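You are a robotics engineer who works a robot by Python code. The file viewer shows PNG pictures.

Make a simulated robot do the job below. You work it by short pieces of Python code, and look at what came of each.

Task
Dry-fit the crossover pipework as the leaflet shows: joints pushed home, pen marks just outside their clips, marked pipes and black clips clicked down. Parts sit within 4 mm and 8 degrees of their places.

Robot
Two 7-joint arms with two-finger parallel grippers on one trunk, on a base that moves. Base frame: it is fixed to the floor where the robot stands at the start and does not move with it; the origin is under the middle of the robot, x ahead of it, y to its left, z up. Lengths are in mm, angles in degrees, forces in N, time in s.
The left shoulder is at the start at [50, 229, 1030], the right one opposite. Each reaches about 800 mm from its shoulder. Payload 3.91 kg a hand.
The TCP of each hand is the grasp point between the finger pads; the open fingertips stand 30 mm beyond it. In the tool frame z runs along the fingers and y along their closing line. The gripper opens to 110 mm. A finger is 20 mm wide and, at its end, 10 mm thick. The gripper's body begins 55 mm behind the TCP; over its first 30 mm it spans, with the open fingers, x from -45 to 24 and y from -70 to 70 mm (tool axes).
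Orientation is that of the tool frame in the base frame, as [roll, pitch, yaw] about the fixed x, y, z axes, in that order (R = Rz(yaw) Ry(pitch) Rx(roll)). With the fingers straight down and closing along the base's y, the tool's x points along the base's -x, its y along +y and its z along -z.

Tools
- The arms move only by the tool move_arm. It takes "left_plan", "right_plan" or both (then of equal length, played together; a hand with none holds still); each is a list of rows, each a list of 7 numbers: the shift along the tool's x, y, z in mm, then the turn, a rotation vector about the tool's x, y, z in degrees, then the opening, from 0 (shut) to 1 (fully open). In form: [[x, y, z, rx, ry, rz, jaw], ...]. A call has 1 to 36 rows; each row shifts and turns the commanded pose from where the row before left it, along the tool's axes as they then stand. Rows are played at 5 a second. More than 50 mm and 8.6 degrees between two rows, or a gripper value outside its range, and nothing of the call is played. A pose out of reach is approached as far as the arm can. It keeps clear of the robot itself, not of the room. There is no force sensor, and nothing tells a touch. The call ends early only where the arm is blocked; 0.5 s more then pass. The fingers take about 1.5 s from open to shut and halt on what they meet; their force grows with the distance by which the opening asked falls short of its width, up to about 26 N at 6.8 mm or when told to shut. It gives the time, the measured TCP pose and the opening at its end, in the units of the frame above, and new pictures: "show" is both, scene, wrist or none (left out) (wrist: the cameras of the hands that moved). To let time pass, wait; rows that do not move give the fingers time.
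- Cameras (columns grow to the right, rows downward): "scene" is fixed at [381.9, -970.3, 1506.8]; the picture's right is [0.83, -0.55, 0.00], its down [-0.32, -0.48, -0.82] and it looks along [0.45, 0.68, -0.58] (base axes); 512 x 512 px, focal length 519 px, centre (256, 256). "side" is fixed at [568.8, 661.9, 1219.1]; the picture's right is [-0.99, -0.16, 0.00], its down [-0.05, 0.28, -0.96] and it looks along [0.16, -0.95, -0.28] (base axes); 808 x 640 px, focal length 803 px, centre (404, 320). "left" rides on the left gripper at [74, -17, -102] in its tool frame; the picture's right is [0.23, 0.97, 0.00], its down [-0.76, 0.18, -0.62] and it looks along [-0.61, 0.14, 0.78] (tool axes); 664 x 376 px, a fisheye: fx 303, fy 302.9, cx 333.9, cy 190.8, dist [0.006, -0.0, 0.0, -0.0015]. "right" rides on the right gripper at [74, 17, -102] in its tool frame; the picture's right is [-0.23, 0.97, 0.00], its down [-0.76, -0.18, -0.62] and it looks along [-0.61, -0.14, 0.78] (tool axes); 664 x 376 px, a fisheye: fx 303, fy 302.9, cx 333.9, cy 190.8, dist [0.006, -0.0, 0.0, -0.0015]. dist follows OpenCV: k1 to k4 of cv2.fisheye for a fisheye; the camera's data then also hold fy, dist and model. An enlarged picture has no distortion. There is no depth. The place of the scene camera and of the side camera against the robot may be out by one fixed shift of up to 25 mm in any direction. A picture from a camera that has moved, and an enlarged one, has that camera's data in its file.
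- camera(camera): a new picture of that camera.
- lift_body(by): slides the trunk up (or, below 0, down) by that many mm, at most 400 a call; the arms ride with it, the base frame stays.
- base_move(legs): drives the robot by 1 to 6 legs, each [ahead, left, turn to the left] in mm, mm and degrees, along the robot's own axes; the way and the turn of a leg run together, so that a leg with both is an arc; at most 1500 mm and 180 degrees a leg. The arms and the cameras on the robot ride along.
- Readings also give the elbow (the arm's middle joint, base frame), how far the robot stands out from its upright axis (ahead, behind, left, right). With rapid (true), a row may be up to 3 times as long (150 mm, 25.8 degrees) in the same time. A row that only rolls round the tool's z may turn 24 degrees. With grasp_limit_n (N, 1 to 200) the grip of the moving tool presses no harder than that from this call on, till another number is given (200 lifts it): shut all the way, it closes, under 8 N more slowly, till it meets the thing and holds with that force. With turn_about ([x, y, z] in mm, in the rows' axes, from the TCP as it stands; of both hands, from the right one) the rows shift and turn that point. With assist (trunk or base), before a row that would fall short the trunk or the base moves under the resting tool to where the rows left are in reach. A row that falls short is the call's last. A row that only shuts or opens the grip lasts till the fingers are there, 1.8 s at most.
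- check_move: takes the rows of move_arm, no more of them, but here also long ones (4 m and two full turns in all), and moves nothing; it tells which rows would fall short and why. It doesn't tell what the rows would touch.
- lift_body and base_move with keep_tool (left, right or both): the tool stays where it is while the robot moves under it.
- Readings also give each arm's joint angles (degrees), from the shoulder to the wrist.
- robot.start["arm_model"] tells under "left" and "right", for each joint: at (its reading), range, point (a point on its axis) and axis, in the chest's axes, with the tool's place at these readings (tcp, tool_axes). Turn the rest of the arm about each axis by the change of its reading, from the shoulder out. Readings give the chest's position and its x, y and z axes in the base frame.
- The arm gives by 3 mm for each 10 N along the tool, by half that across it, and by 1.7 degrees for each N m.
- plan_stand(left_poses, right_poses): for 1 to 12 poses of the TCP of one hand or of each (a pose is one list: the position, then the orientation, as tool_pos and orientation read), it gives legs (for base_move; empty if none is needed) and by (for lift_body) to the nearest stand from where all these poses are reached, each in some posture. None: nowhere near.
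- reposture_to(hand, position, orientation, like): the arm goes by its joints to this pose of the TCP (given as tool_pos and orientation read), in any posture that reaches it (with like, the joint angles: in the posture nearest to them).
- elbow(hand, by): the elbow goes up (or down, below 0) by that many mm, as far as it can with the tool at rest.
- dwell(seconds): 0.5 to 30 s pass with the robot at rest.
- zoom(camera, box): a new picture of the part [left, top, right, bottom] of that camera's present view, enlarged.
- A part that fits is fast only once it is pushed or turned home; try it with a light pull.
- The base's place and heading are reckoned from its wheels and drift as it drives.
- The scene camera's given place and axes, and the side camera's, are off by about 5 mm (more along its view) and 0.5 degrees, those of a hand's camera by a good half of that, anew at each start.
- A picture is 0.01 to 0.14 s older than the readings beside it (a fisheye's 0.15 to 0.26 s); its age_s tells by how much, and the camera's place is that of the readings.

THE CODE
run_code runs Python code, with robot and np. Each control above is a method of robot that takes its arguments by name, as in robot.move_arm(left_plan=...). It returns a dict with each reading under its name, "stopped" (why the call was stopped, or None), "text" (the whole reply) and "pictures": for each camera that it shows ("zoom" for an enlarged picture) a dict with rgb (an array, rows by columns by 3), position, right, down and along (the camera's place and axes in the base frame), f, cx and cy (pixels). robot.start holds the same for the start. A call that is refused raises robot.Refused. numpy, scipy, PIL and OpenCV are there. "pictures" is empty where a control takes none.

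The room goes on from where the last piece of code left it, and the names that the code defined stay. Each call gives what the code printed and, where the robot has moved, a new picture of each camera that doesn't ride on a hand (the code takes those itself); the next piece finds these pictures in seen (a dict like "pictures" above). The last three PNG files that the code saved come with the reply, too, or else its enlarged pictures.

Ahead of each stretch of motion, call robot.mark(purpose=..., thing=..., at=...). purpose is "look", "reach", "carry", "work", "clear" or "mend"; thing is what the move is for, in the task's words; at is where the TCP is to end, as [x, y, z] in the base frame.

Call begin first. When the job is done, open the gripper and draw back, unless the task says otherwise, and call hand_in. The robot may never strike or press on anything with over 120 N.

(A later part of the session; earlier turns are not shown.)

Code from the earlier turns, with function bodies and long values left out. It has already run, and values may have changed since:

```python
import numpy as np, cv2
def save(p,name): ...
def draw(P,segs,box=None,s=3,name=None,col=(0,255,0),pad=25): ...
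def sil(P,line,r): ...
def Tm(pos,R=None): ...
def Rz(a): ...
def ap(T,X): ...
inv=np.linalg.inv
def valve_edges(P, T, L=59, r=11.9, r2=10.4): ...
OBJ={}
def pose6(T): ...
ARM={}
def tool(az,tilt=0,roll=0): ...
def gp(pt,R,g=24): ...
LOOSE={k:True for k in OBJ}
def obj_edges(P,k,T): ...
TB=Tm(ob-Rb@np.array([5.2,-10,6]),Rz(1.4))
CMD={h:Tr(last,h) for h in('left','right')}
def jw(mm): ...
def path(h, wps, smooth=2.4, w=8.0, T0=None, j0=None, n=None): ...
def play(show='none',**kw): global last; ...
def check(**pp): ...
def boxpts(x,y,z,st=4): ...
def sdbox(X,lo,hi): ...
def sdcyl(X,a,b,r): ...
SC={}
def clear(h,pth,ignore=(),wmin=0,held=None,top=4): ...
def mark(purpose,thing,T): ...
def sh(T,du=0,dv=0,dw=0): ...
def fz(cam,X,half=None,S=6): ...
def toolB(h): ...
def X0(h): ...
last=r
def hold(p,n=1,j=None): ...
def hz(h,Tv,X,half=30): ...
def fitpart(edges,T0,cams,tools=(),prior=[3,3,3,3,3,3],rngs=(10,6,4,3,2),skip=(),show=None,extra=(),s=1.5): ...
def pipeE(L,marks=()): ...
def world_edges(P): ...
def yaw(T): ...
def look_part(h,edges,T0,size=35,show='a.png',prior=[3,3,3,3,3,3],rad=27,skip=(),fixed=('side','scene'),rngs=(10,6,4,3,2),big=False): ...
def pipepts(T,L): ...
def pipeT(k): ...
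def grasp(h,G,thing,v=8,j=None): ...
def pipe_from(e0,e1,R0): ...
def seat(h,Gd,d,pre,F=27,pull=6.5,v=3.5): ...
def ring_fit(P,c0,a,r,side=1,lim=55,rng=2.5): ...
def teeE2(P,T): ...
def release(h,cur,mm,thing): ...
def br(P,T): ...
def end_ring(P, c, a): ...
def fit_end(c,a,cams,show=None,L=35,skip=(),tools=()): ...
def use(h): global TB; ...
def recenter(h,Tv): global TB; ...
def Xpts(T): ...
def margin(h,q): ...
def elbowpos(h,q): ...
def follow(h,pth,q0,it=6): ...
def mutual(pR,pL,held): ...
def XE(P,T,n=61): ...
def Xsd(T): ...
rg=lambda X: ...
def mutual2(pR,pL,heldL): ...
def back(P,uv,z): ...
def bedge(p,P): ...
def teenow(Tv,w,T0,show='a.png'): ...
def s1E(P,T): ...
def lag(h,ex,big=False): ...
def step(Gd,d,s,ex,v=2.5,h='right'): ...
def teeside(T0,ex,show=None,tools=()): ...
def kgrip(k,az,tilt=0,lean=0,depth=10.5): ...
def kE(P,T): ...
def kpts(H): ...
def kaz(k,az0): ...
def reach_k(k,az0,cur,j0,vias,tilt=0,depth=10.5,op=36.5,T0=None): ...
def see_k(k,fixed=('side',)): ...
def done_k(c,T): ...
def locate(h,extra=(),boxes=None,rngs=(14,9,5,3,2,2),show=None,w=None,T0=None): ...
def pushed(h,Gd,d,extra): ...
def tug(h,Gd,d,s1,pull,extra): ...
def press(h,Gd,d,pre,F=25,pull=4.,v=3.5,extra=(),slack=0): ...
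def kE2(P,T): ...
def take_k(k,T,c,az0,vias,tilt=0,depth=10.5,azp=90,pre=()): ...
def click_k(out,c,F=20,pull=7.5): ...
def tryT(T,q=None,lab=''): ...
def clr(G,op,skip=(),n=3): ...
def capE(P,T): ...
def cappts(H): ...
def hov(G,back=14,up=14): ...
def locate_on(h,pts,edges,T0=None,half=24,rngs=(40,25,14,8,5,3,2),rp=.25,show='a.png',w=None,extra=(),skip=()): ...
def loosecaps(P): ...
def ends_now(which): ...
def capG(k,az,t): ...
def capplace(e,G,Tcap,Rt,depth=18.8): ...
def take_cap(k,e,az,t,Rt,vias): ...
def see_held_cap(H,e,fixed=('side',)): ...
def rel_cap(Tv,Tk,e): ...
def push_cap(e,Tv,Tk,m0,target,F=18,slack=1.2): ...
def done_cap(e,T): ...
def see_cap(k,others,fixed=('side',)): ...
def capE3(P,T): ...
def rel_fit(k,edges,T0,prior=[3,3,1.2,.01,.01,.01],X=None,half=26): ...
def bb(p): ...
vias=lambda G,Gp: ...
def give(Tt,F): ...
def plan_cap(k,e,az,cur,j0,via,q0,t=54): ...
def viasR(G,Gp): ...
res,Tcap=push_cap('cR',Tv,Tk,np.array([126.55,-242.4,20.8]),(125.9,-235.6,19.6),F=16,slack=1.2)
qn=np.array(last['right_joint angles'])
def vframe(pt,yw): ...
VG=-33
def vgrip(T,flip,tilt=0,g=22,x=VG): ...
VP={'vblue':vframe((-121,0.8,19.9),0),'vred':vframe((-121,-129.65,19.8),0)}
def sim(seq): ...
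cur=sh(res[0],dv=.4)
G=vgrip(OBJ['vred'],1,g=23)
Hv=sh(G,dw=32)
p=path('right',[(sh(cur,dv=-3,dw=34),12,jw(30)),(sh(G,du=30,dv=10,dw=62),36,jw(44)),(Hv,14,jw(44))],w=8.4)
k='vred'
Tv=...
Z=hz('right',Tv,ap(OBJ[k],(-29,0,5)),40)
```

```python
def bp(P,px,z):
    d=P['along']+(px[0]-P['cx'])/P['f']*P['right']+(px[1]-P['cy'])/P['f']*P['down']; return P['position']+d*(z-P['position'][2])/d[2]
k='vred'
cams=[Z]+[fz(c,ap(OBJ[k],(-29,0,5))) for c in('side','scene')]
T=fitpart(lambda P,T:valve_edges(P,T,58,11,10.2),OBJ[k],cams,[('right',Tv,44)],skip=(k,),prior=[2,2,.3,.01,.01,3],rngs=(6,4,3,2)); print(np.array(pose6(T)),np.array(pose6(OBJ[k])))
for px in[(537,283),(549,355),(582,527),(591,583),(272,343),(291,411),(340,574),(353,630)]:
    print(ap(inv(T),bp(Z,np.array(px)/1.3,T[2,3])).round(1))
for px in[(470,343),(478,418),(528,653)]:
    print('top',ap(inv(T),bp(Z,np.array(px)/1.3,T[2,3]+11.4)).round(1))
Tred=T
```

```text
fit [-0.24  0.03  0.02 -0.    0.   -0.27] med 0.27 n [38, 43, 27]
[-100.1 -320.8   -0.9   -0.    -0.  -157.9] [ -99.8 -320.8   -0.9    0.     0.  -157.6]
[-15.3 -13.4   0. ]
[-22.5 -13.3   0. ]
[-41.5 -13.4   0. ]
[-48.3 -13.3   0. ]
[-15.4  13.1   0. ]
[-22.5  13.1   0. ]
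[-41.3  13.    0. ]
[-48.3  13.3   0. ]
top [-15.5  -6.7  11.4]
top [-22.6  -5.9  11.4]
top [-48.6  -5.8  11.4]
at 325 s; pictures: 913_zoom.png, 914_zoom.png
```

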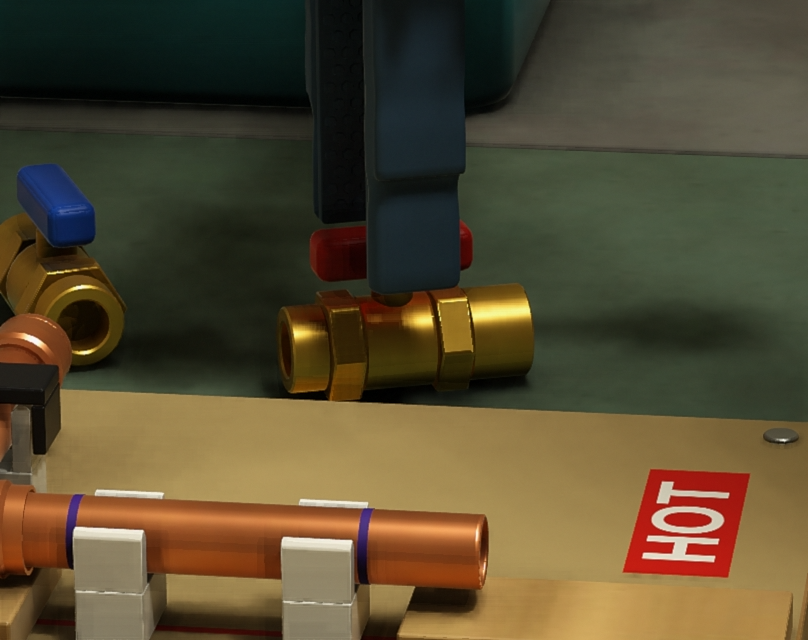

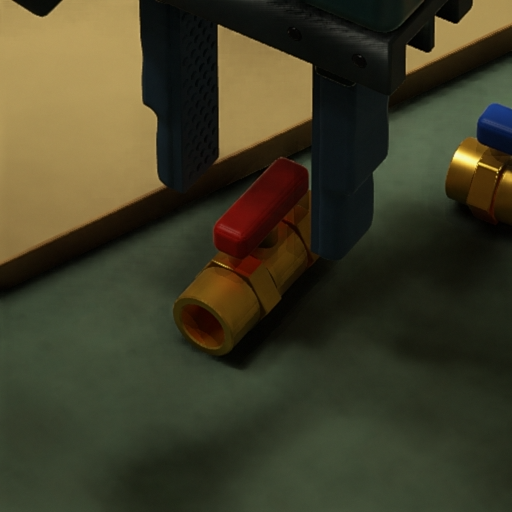

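```python
OBJ['vred']=Tred; recenter('right',Tv)
VG=-20.5
G=vgrip(Tred,1,g=23,x=VG)
w=grasp('right',G,'red valve',v=8); print('w',w)
def vE(P,T):
    E=valve_edges(P,T,58,11,10.2)
    for sy in(-1,1):
        for a,b in((-16,-22),(-42,-47.7)): E.append(ap(T,np.linspace((a,sy*13.25,0),(b,sy*13.25,0),4))) if (P['position']-T[:3,3])@T[:3,2]>1.8*abs((P['position']-T[:3,3])@T[:3,1]) else None
    return E
LOOSE['vred']=False; del SC['vred']
Tv,tl=locate('right',extra=[lambda X:np.linalg.norm(X-ap(Tred,(-29,0,5)),axis=1)-32])
cams=[hz('right',Tv,ap(Tred,(-25,0,5)),40)]+[fz(c,ap(Tred,(-29,0,5))) for c in('side','scene')]
hx=lambda T:[lambda X,Ti=inv(T):sdbox(ap(Ti,X),(-51,-6,18),(-13,6,29))]
T=fitpart(vE,Tred,cams,[('right',Tv,w)],prior=[2,2,1,.01,2,3],rngs=(8,5,3,2),extra=hx(Tred),show='a.png'); print(np.array(pose6(T)))
H=inv(Tv)@T; print(np.array(pose6(H)))
```

```text
shift [ 0.13  0.29 -2.39]
right t 327.4 tip(board) [ -80.4 -314.9   -2. ] meas-cmd [ 0.6 -1.8 -0.2] [-0.05 -0.13 -0.21] w 25.8 q [55.4, 74.9, -100.5, 128.3, 52.5, -63.3, 64.9] chest [379.0, -236.3, 1249.5]
w 25.8
cam fit [-1.15 -0.33 -0.44  0.28 -0.22 -0.04] med 0.25 n 135 sd [0.25 0.1  0.23 0.05 0.09 0.03]
visual - commanded (array([-0.66,  0.25, -0.11]), array([ 0.28, -0.22, -0.04]))
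fit [-0.03  0.34 -0.51  0.   -0.61 -0.38] med 0.42 n [27, 32, 23]
[-100.1 -320.5   -1.4    0.2    0.6 -158.3]
[  19.9   -0.2   23.3 -179.6   -0.3    0.3]
at 327 s; pictures: scene, side, a.png
```

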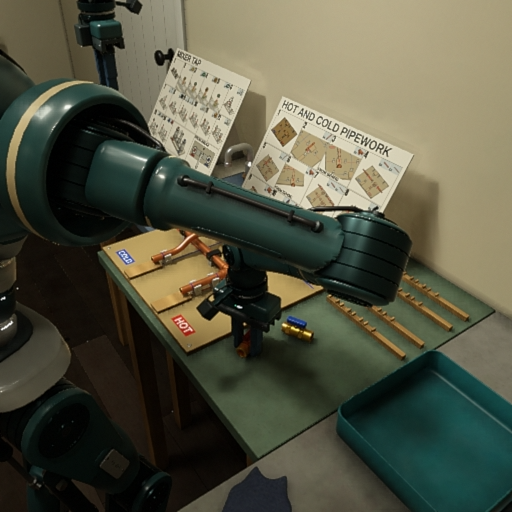

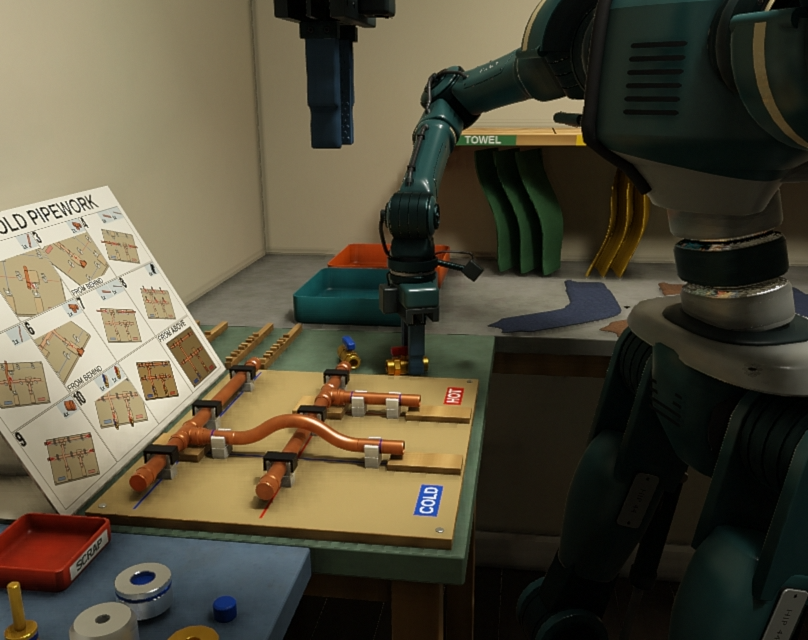

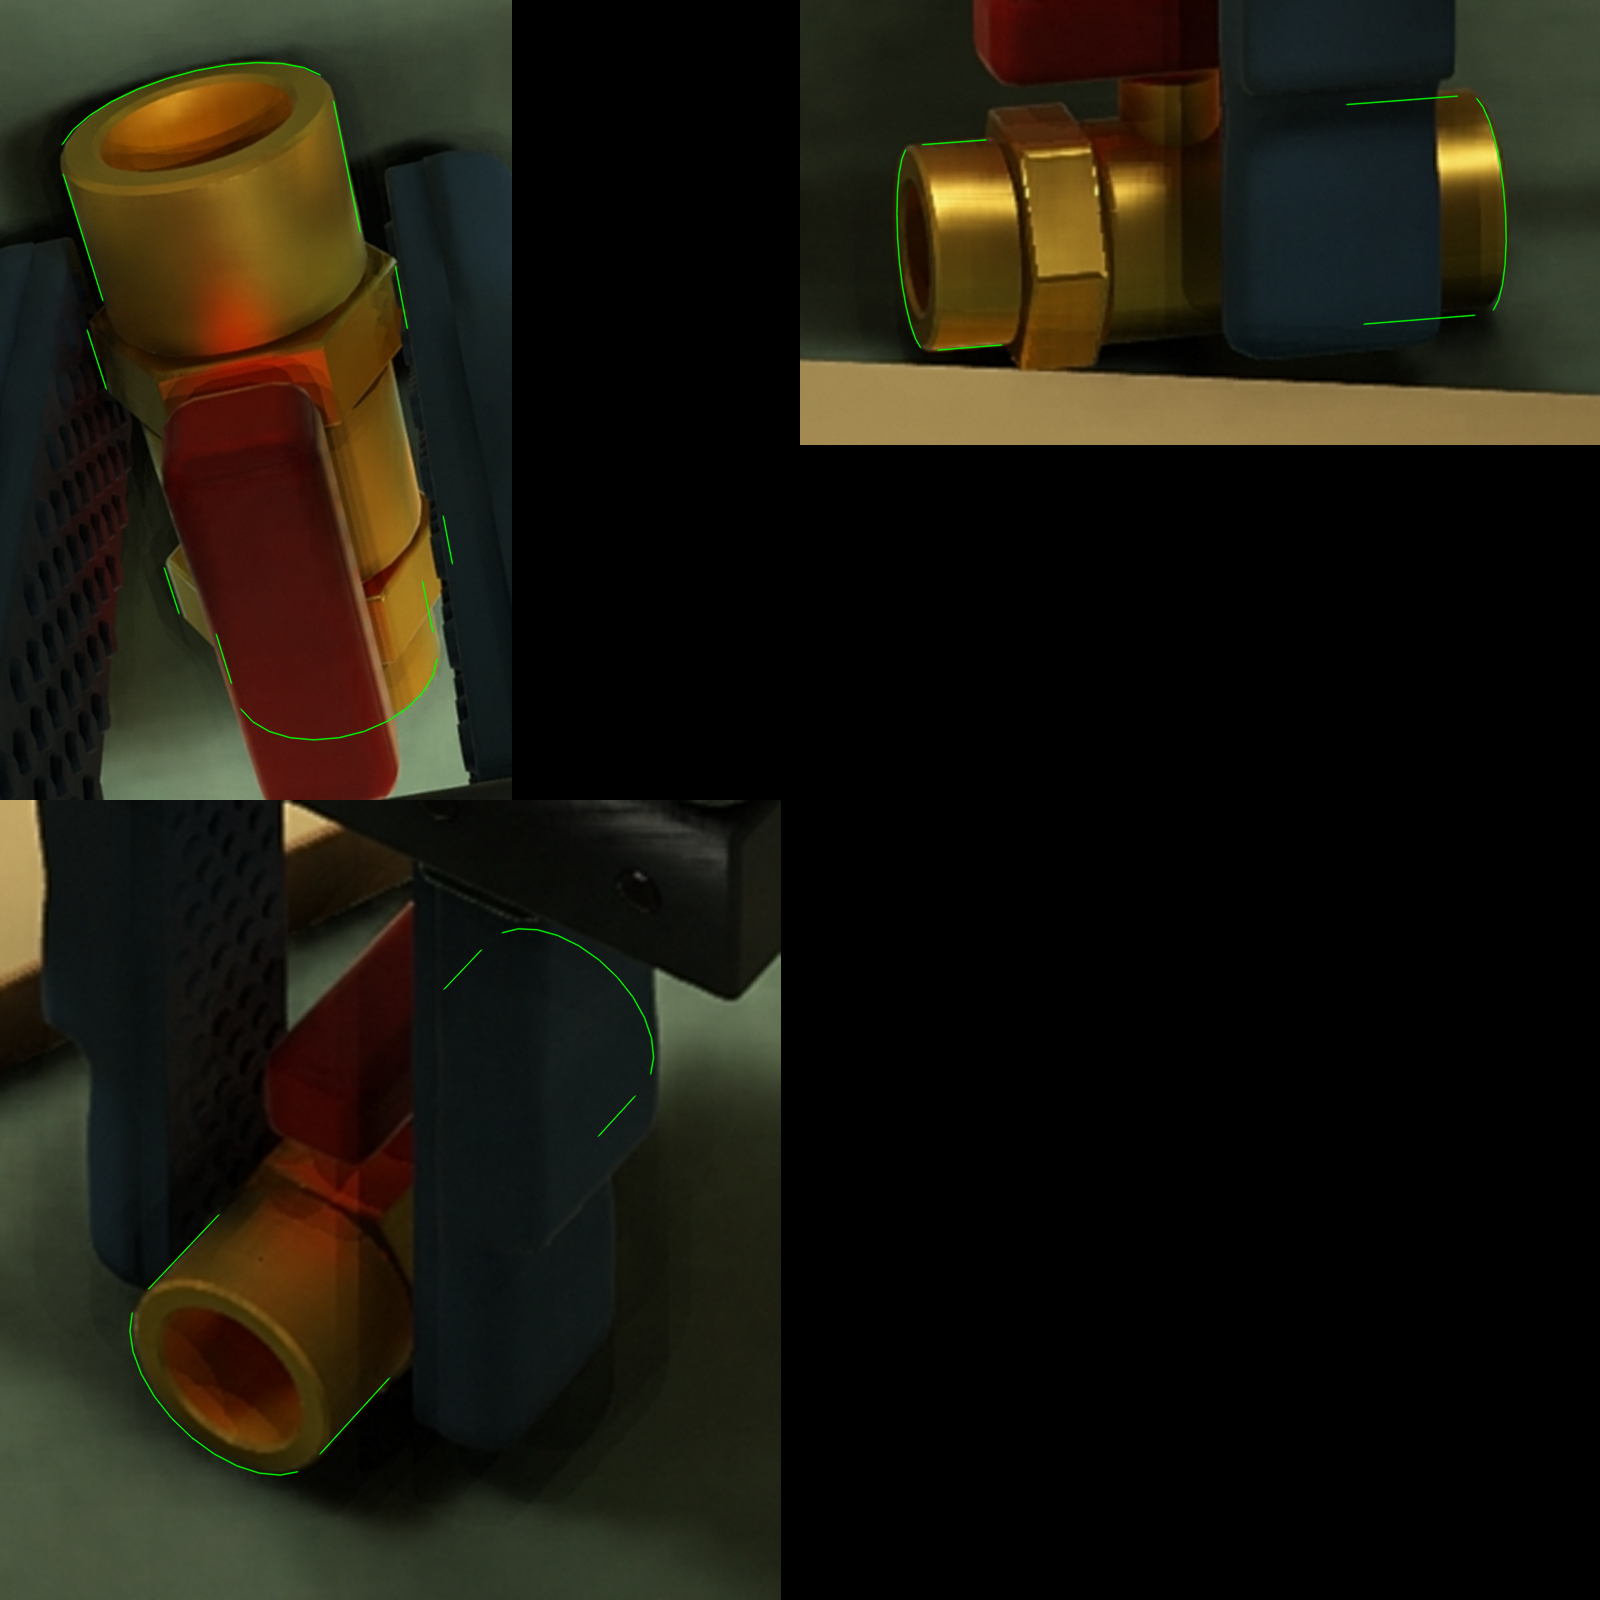

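```python
H=Tm((19.9,-0.2,23.0),H[:3,:3]); Hn=Tm((19.9,-0.2,23.0),inv(tool(180))@np.eye(3))
print(pose6(Hn))
def vpts(H): return ap(H,np.concatenate([boxpts((-58,0),(-13.3,13.3),(-11.5,11.5),4),boxpts((-51,-13),(-6,6),(18,29),4)]))
PE={'vred':np.array([-115.6,-129.65,19.8]),'vblue':np.array([-115.6,0.8,19.9])}
Hov=vframe(PE['vred']+[-6.5,0,4.5],0)@inv(Hn)
c0=toolB('right')
def rotz(T,a): return Tm(T[:3,3],Rz(a)@T[:3,:3])
wp=[(rotz(sh(c0,dw=30),6),14,0),(Tm(Hov[:3,3]+[14,-60,34],tool(140)),30,0),(sh(Hov,du=-3,dw=14),22,0),(Hov,7,0)]
p=path('right',wp,w=8.4); clear('right',p[3:],held=vpts(Hn),top=6); check(right=p)
q,mm,ee,Q=follow('right',p,last['right_joint angles']); print(q.round(),mm,ee)
```

```text
[np.float64(19.9), np.float64(-0.2), np.float64(23.0), np.float64(180.0), np.float64(0.0), np.float64(-0.0)]
clearance: [('held', 'vH', 5.0, 21), ('held', 'M', 5.8, 17), ('finger', 'vH', 9.5, 21), ('held', 'board', 12.8, 21), ('finger', 'M', 16.4, 21), ('finger', 'board', 17.3, 21)]
25 rows: every row is in reach
[ 58.  37. -97. 125.  54. -84. -65.] 8.017624535091073 1.5342946691278206e-12
at 327 s; pictures: scene, side
```

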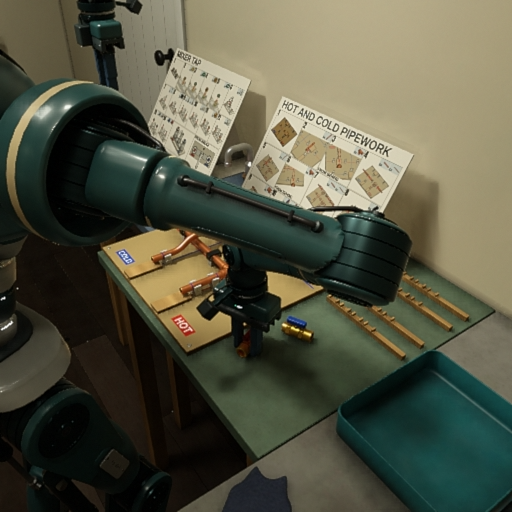

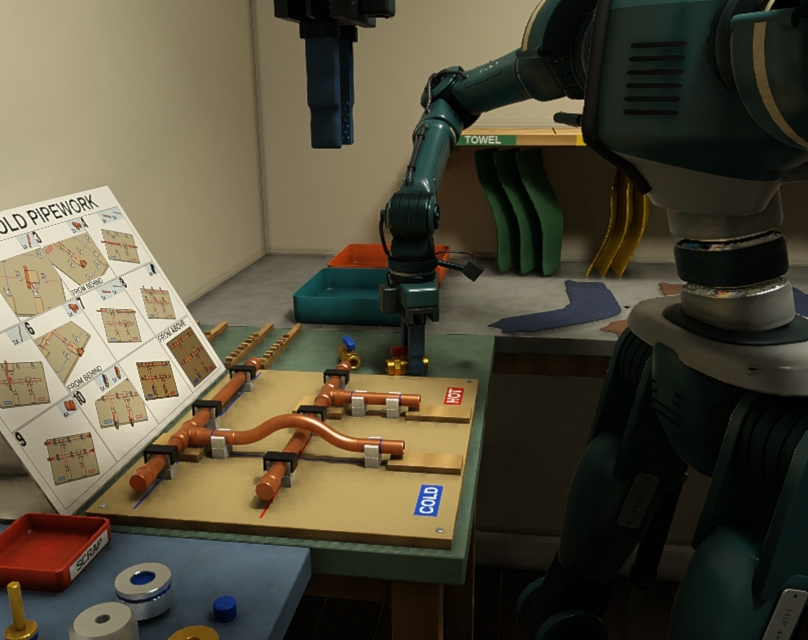

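```python
Hov=vframe(PE['vred']+[-7.5,0,4.5],0)@inv(Hn)
wp=[(rotz(sh(c0,dw=30),6),14,0),(Tm(Hov[:3,3]+[6,-55,34],tool(140)),30,0),(sh(Hov,du=-5,dw=14),22,0),(Hov,7,0)]
p=path('right',wp,w=8.4); clear('right',p[3:],held=vpts(Hn),top=3)
mark('carry','red valve',Hov); r=play(right=hold(p,2))
def see_held_valve(H,fixed=('side','scene')):
    T0=toolB('right')@H; ex=[lambda X:np.linalg.norm(X-ap(T0,(-25,0,5)),axis=1)-32]
    Tv,tl=locate('right',extra=ex,rngs=(24,16,9,5,3,2,2),show='b.png'); T0=Tv@H
    cams=[hz('right',Tv,ap(T0,(-15,0,3)),42)]+[fz(c,ap(T0,(-25,0,0))) for c in fixed]
    Tk=fitpart(vE,T0,cams,[('right',Tv,26)],prior=[2,1,2,.01,3,3],rngs=(10,6,4,3,2),extra=hx(T0),show='a.png'); print('valve',np.array(pose6(Tk)),'in hand',np.array(pose6(inv(Tv)@Tk)))
    return Tv,Tk,cams
Tv,Tk,cams=see_held_valve(Hn)
```

```text
clearance: [('held', 'vH', 5.0, 21), ('held', 'M', 7.5, 21), ('finger', 'vH', 9.5, 21)]
right t 332.9 tip(board) [-141.2 -130.5   24.6] meas-cmd [ 1.8 -0.5  1.3] [-0.2  0.1 -0.1] w 25.8 q [74.7, 33.6, -113.4, 125.5, 60.1, -73.1, -57.5] chest [377.5, -236.6, 1247.1]
cam fit [ 0.18  1.31  1.56 -0.31  0.16  0.24] med 0.25 n 274 sd [0.06 0.05 0.06 0.02 0.03 0.01]
visual - commanded (array([-0.24,  0.32,  1.67]), array([-0.31,  0.16,  0.24]))
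fit [-0.15 -0.01 -0.48  0.   -0.28  0.07] med 0.27 n [27, 37, 24]
valve [-123.5 -129.2   25.4   -0.3   -0.1    0.3] in hand [ 19.8  -0.2  23.5 180.    0.3  -0.1]
at 333 s; pictures: scene, side, b.png, a.png
```

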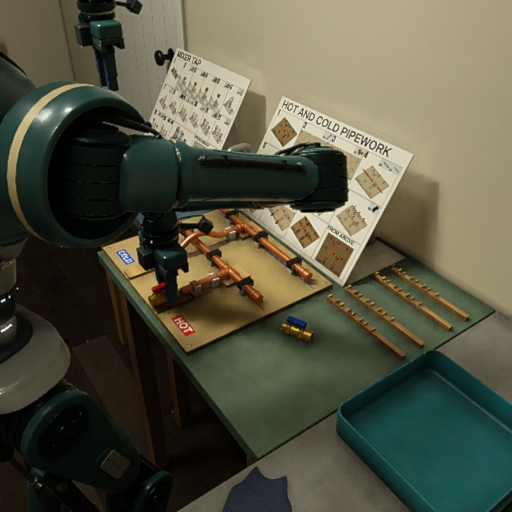

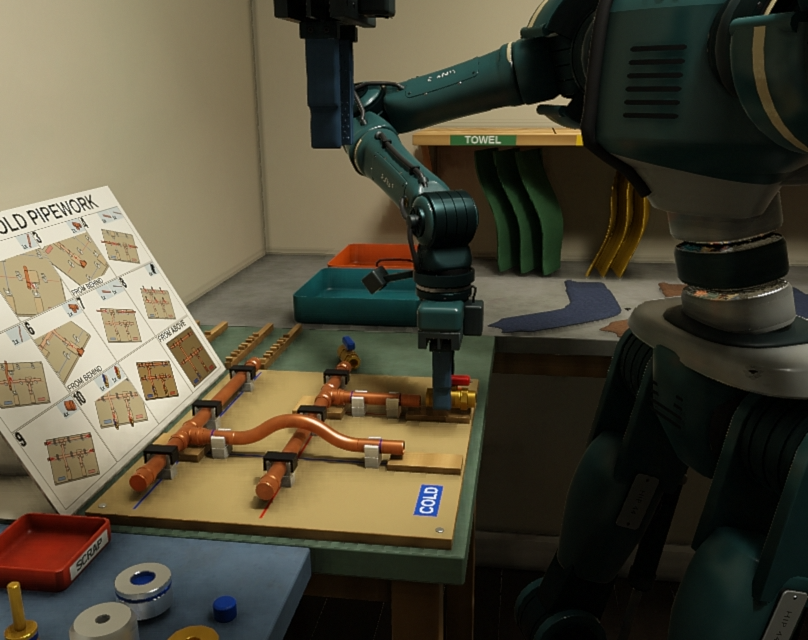

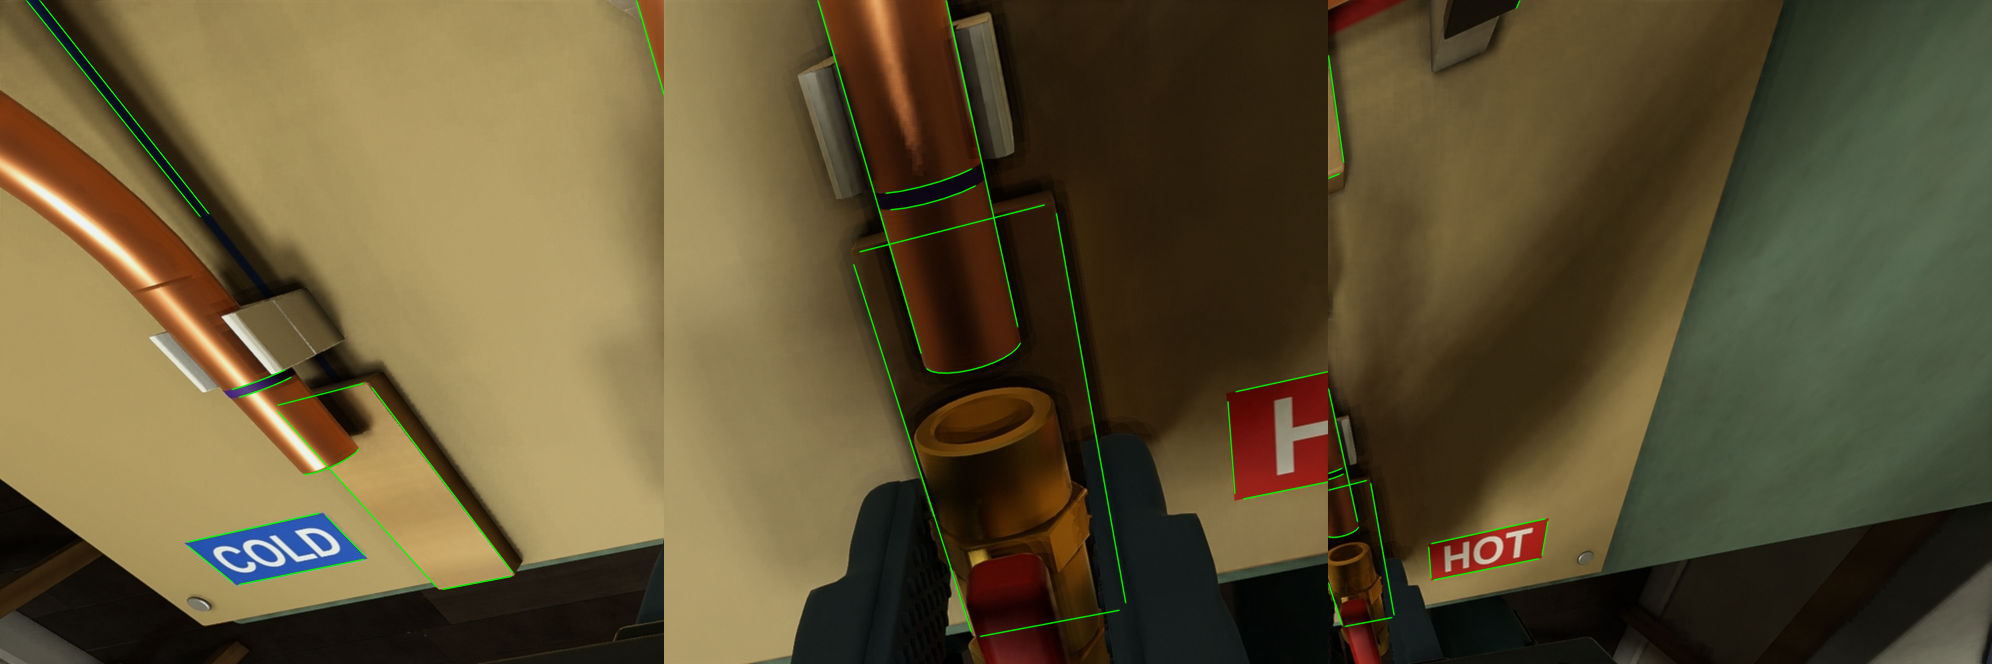

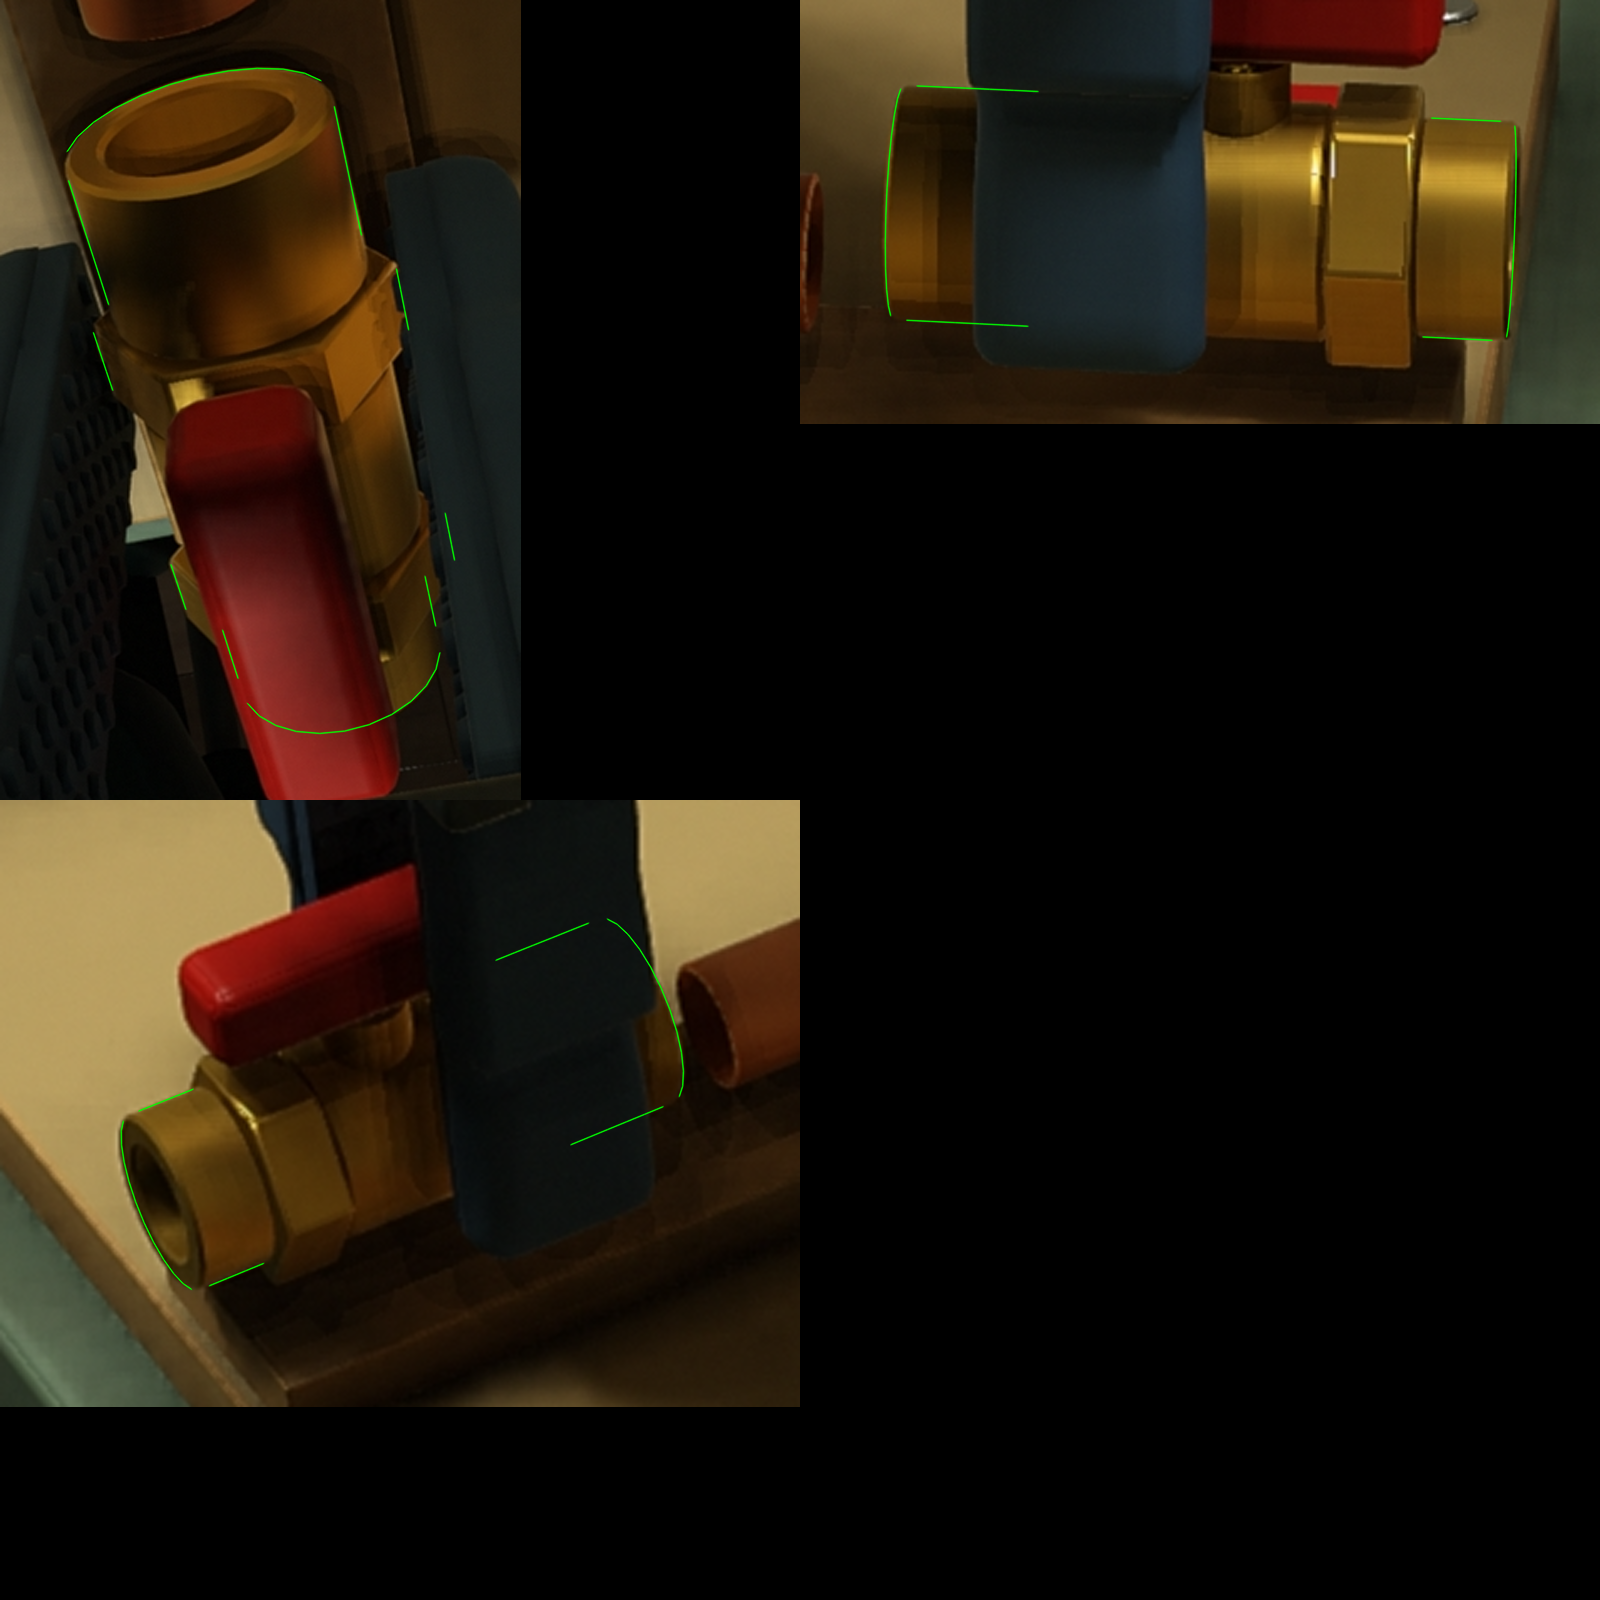

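```python
def pend(k,Tv):
    c=PE[k]; cams=[hz('right',Tv,c+[6,0,0],35)]+[fz(n,c+[6,0,0]) for n in('side','scene')]
    a=np.array([-1.,0,0]); f=lambda P,T: end_ring(P,T[:3,3],a)+sil(P,np.linspace(T[:3,3]-a*2,T[:3,3]-a*18,8),7.5)
    T=fitpart(f,Tm(c),cams,[('right',Tv,26)],skip=('M','X'),prior=[2,2,2,.01,.01,.01],rngs=(6,4,3,2),show='a.png',extra=[lambda X:sdcyl(X,Tk[:3,3],ap(Tk,(-58,0,0)),11)]); print('pipe end',T[:3,3].round(2)); return T[:3,3]
pe=pend('vred',Tv)
```

```text
fit [-0.06  0.04  0.    0.    0.    0.  ] med 0.29 n [30, 30, 27]
pipe end [-115.66 -129.61   19.8 ]
at 333 s; pictures: a.png
```

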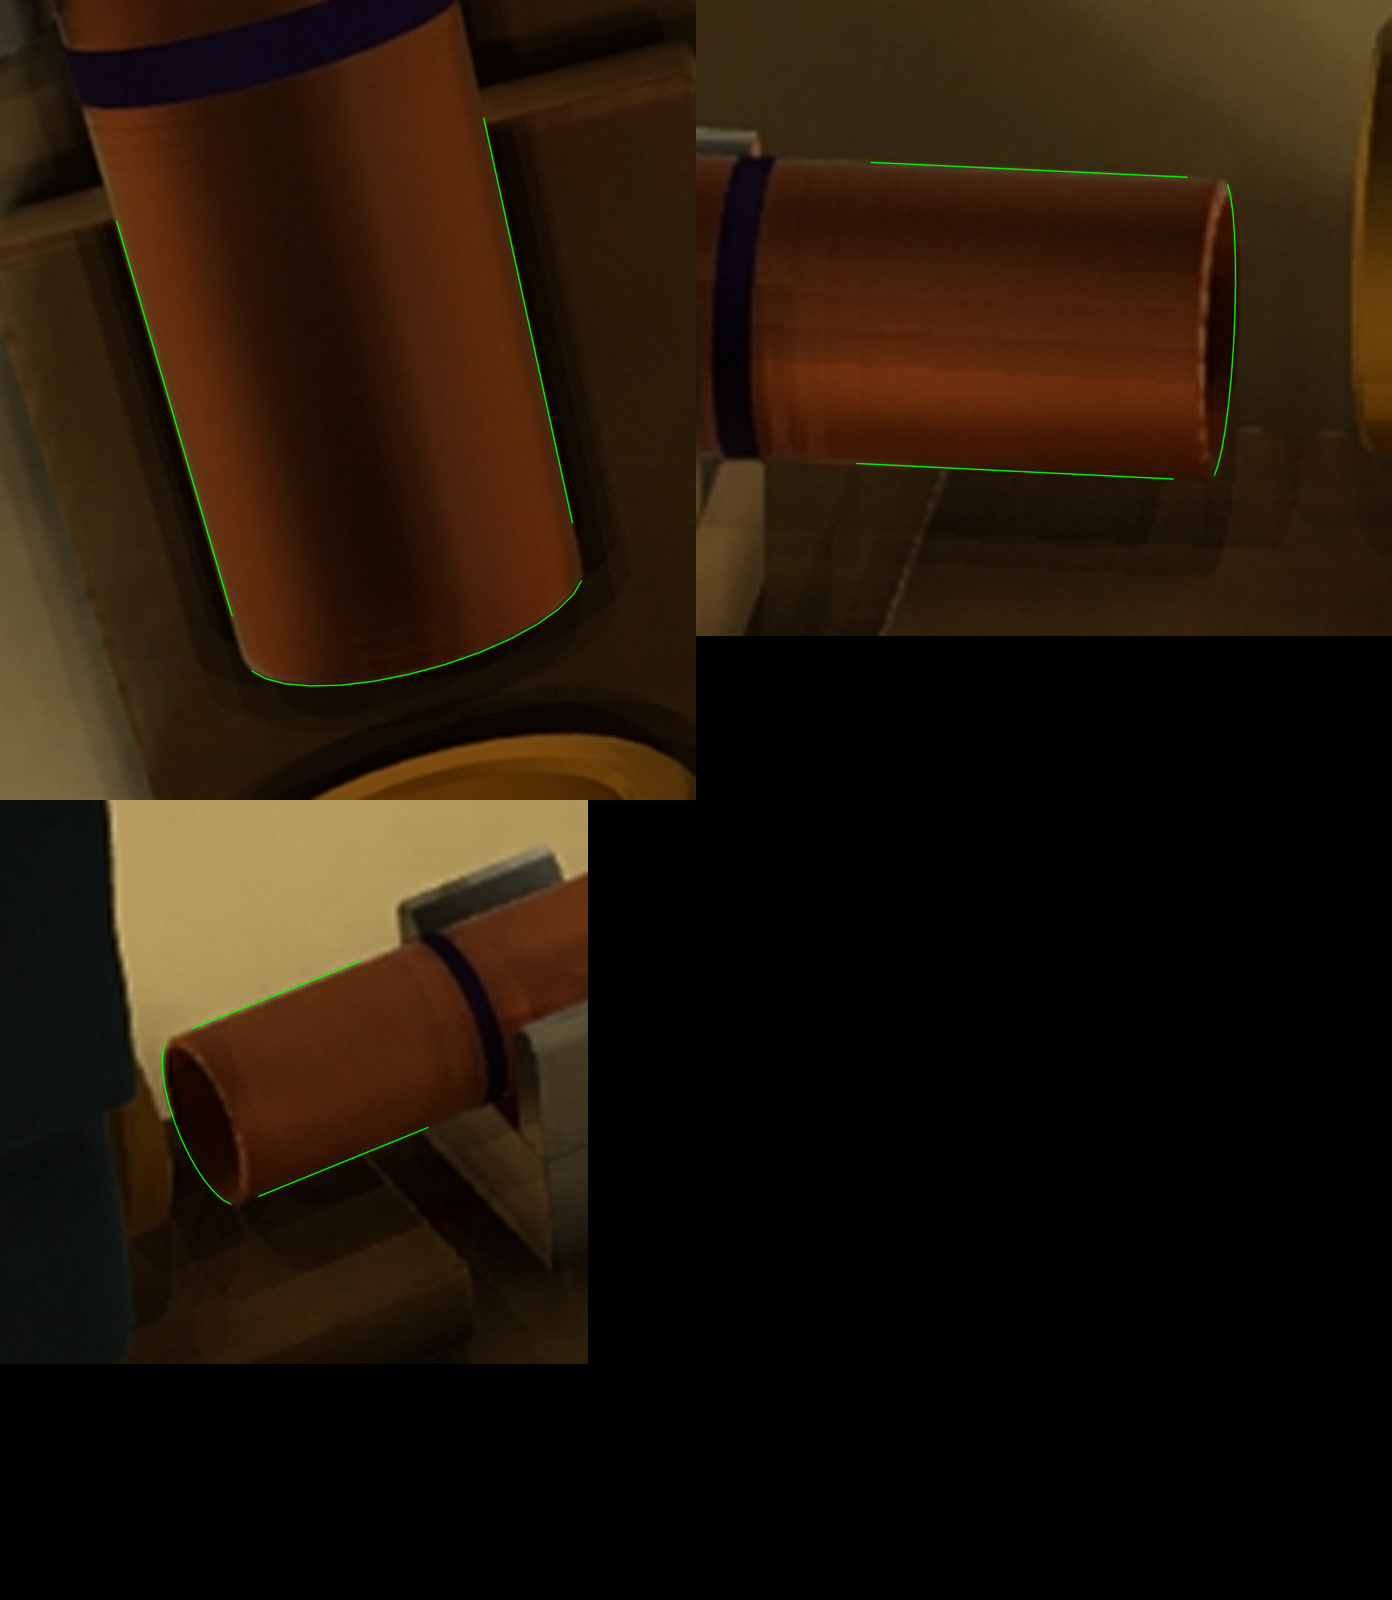

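```python
def push_valve(name,Tv,Tk,pe,depth,F=14,slack=1.):
    recenter('right',Tv); m0=Tk[:3,3]
    Gp=sh(toolB('right'),*(pe+[depth,0,-.1]-m0)); gap=pe[0]-m0[0]
    ex=[lambda X:sdcyl(X,pe-[50,0,0],pe+[20,0,0],15)]
    mark('work',name,Gp)
    res=press('right',Gp,(1,0,0),[(sh(Gp,du=-depth-3.5),2.6),(sh(Gp,du=-depth+2),2.2)],F=F,pull=0,v=4,extra=ex,slack=slack)
    T2=res[1] if res else locate('right',extra=ex,rngs=(36,24,14,8,4,3,2),T0=Gp)[0]
    return Gp,res,T2,ex,valve_now(T2,inv(Tv)@Tk,pe)
def valve_now(T2,H,pe,w=26):
    T0=T2@H
    cams=[hz('right',T2,ap(T0,(-10,0,3)),42)]+[fz(c,ap(T0,(-20,0,0))) for c in('side','scene')]
    T=fitpart(vE,T0,cams,[('right',T2,w)],prior=[2,1,2,.01,3,3],rngs=(10,6,4,3,2),extra=hx(T0),show='a.png'); print('valve',np.array(pose6(T)),'on by',round(T[0,3]-pe[0],2),'in hand',np.array(pose6(inv(T2)@T))); return T
Hh=inv(Tv)@Tk
Gp,res,T2,ex,Tval=push_valve('red valve',Tv,Tk,pe,14.)
```

```text
shift [-0.24  0.32  1.67]
right t 335.6 tip(board) [-120.3 -129.7   20.3] meas-cmd [-2.   0.2  1. ] [-0.11  0.5   0.  ] w 25.8 q [76.2, 35.0, -114.1, 122.1, 62.4, -70.2, -62.4] chest [378.3, -236.2, 1246.4]
cam fit [ 2.14  1.21 -0.45 -0.25  0.43  0.25] med 0.25 n 294 sd [0.06 0.04 0.04 0.01 0.02 0.01]
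visual - commanded (array([-2.23,  0.33,  0.02]), array([-0.25,  0.43,  0.25]))
pushed: hand is 1.11 past the expected home, aim 3.34
fit [ 0.05 -0.21  1.17  0.   -1.22 -0.32] med 0.29 n [20, 33, 24]
valve [-100.5 -129.5   20.8   -0.3   -1.1   -0. ] on by 15.16 in hand [ 19.8   0.   22.3 180.    1.5   0.3]
at 336 s; pictures: scene, side, a.png
```

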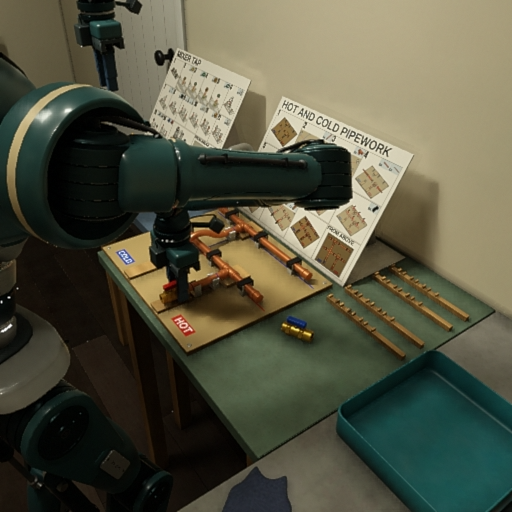

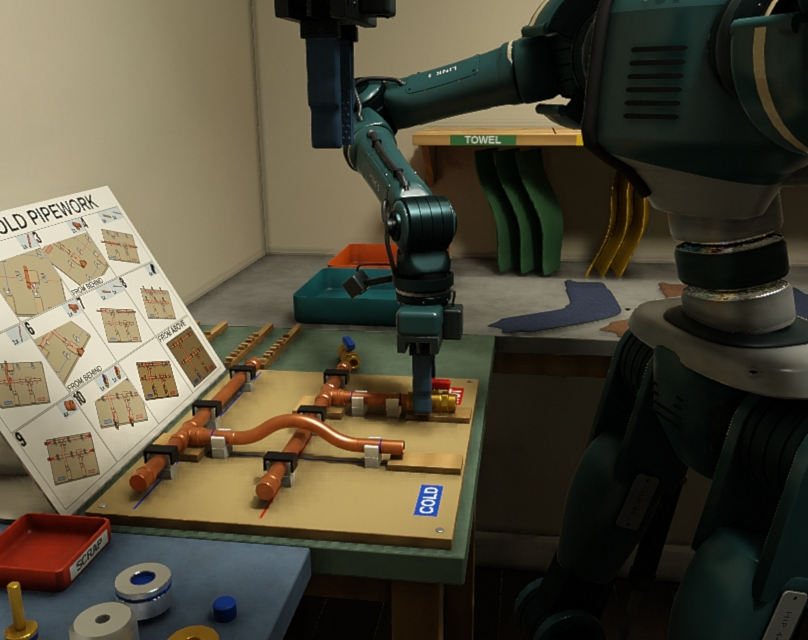

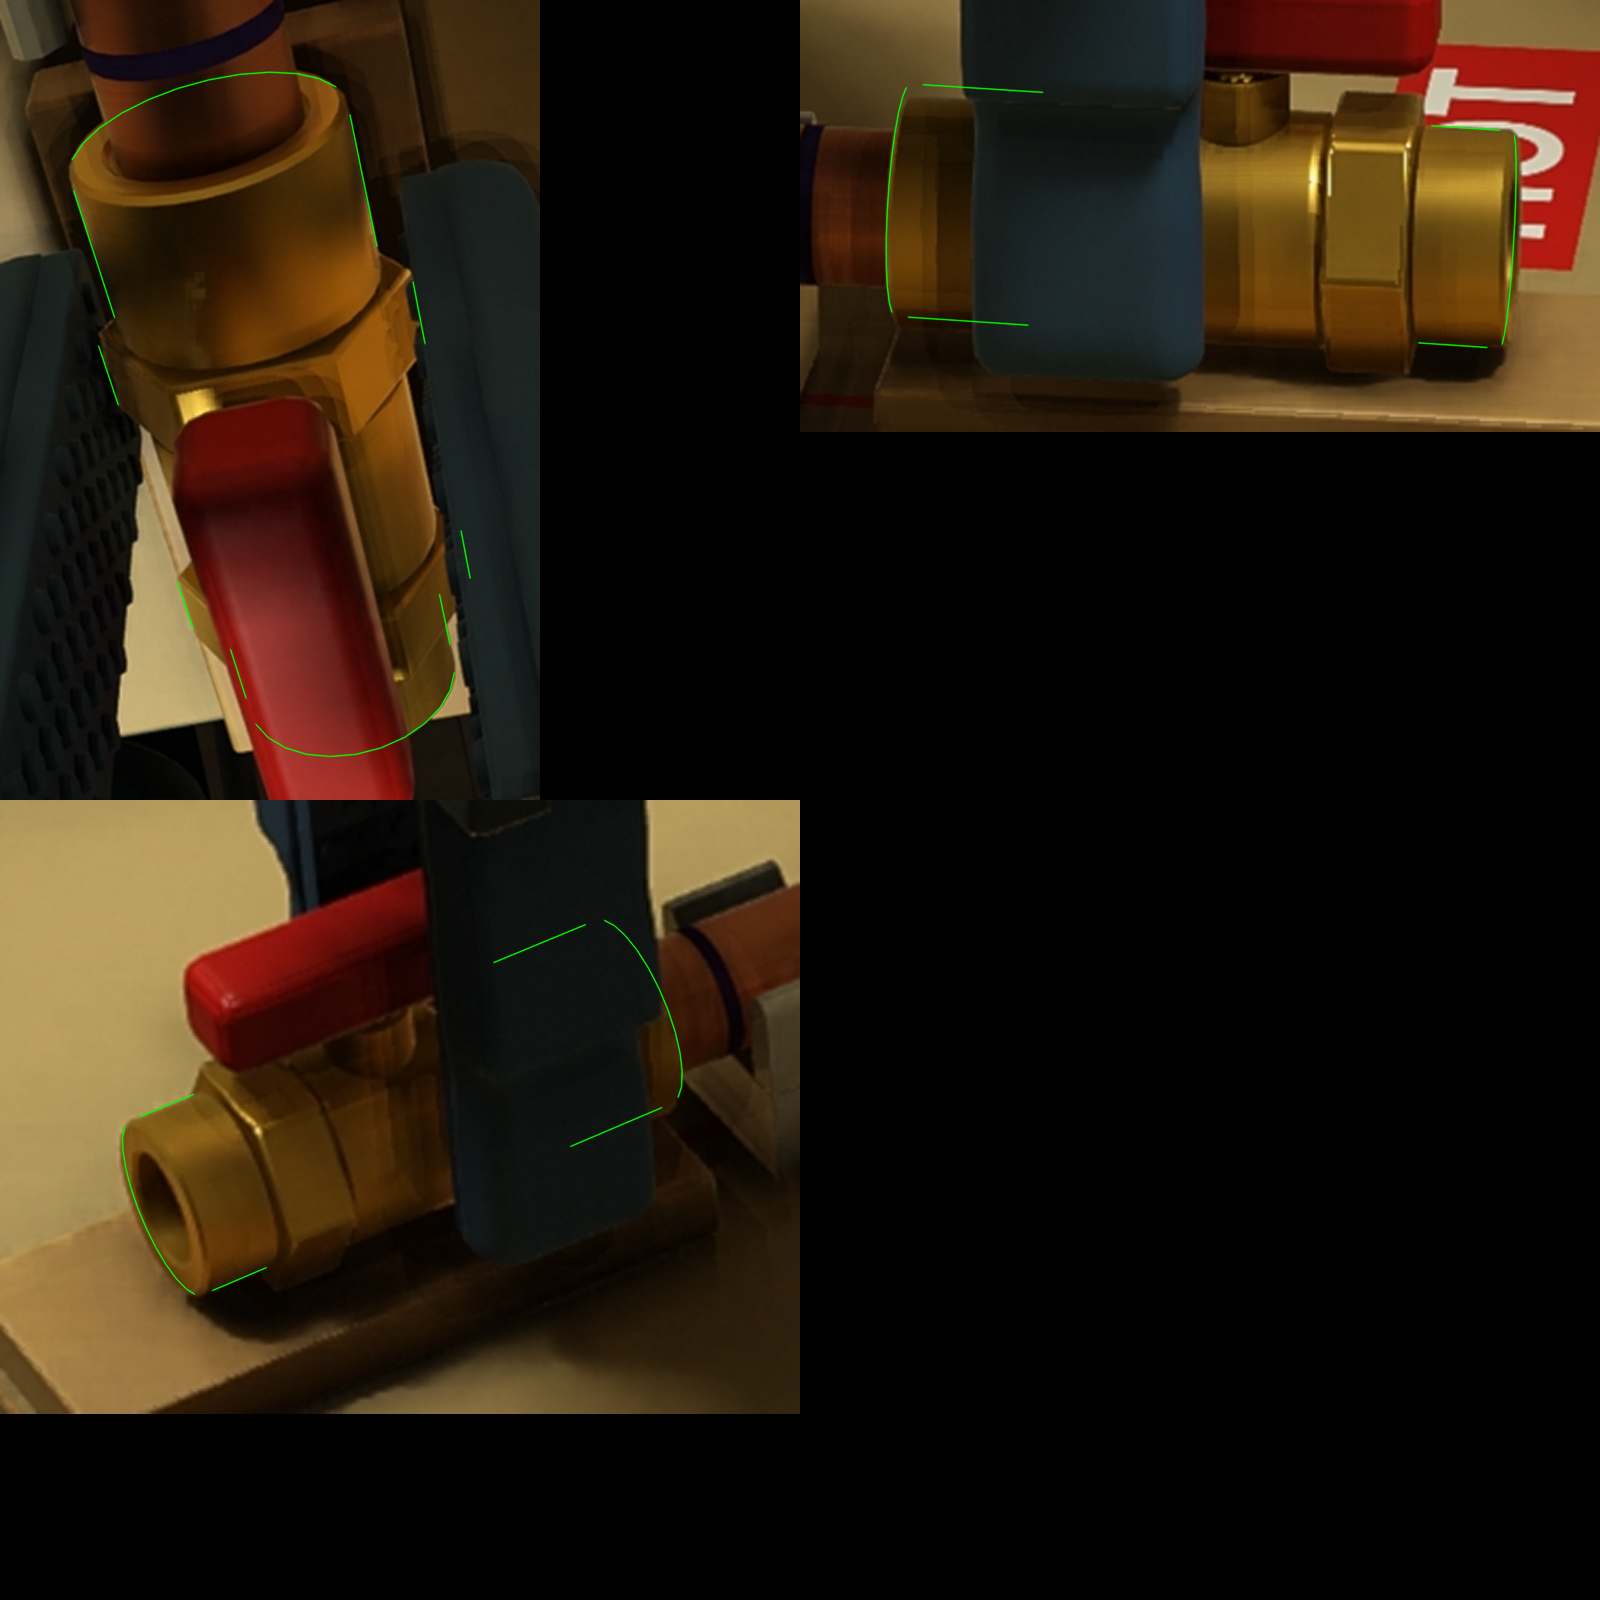

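```python
T3=step(Gp,(1,0,0),5.0,ex)
Tval=valve_now(T3,Hh,pe)
```

```text
right t 336.5 tip(board) [-120.3 -129.8   20.3] meas-cmd [-3.6  0.1  1. ] [-0.12  0.7   0.  ] w 25.8 q [76.2, 35.1, -114.0, 122.0, 62.8, -69.9, -62.8] chest [378.0, -236.2, 1246.4]
cam fit [-2.26  1.17 -0.77 -0.21  0.7   0.32] med 0.24 n 280 sd [0.06 0.04 0.04 0.01 0.02 0.01]
visual - commanded (array([-3.9 ,  0.31,  0.04]), array([-0.21,  0.7 ,  0.32]))
== aim 5.00 actual 1.10 lag 3.90
fit [ 0.01 -0.21  1.23  0.   -1.34 -0.33] med 0.3 n [20, 33, 24]
valve [-100.5 -129.5   20.8   -0.2   -0.9    0. ] on by 15.12 in hand [ 19.7   0.   22.3 180.    1.6   0.3]
at 337 s; pictures: scene, side, a.png
```

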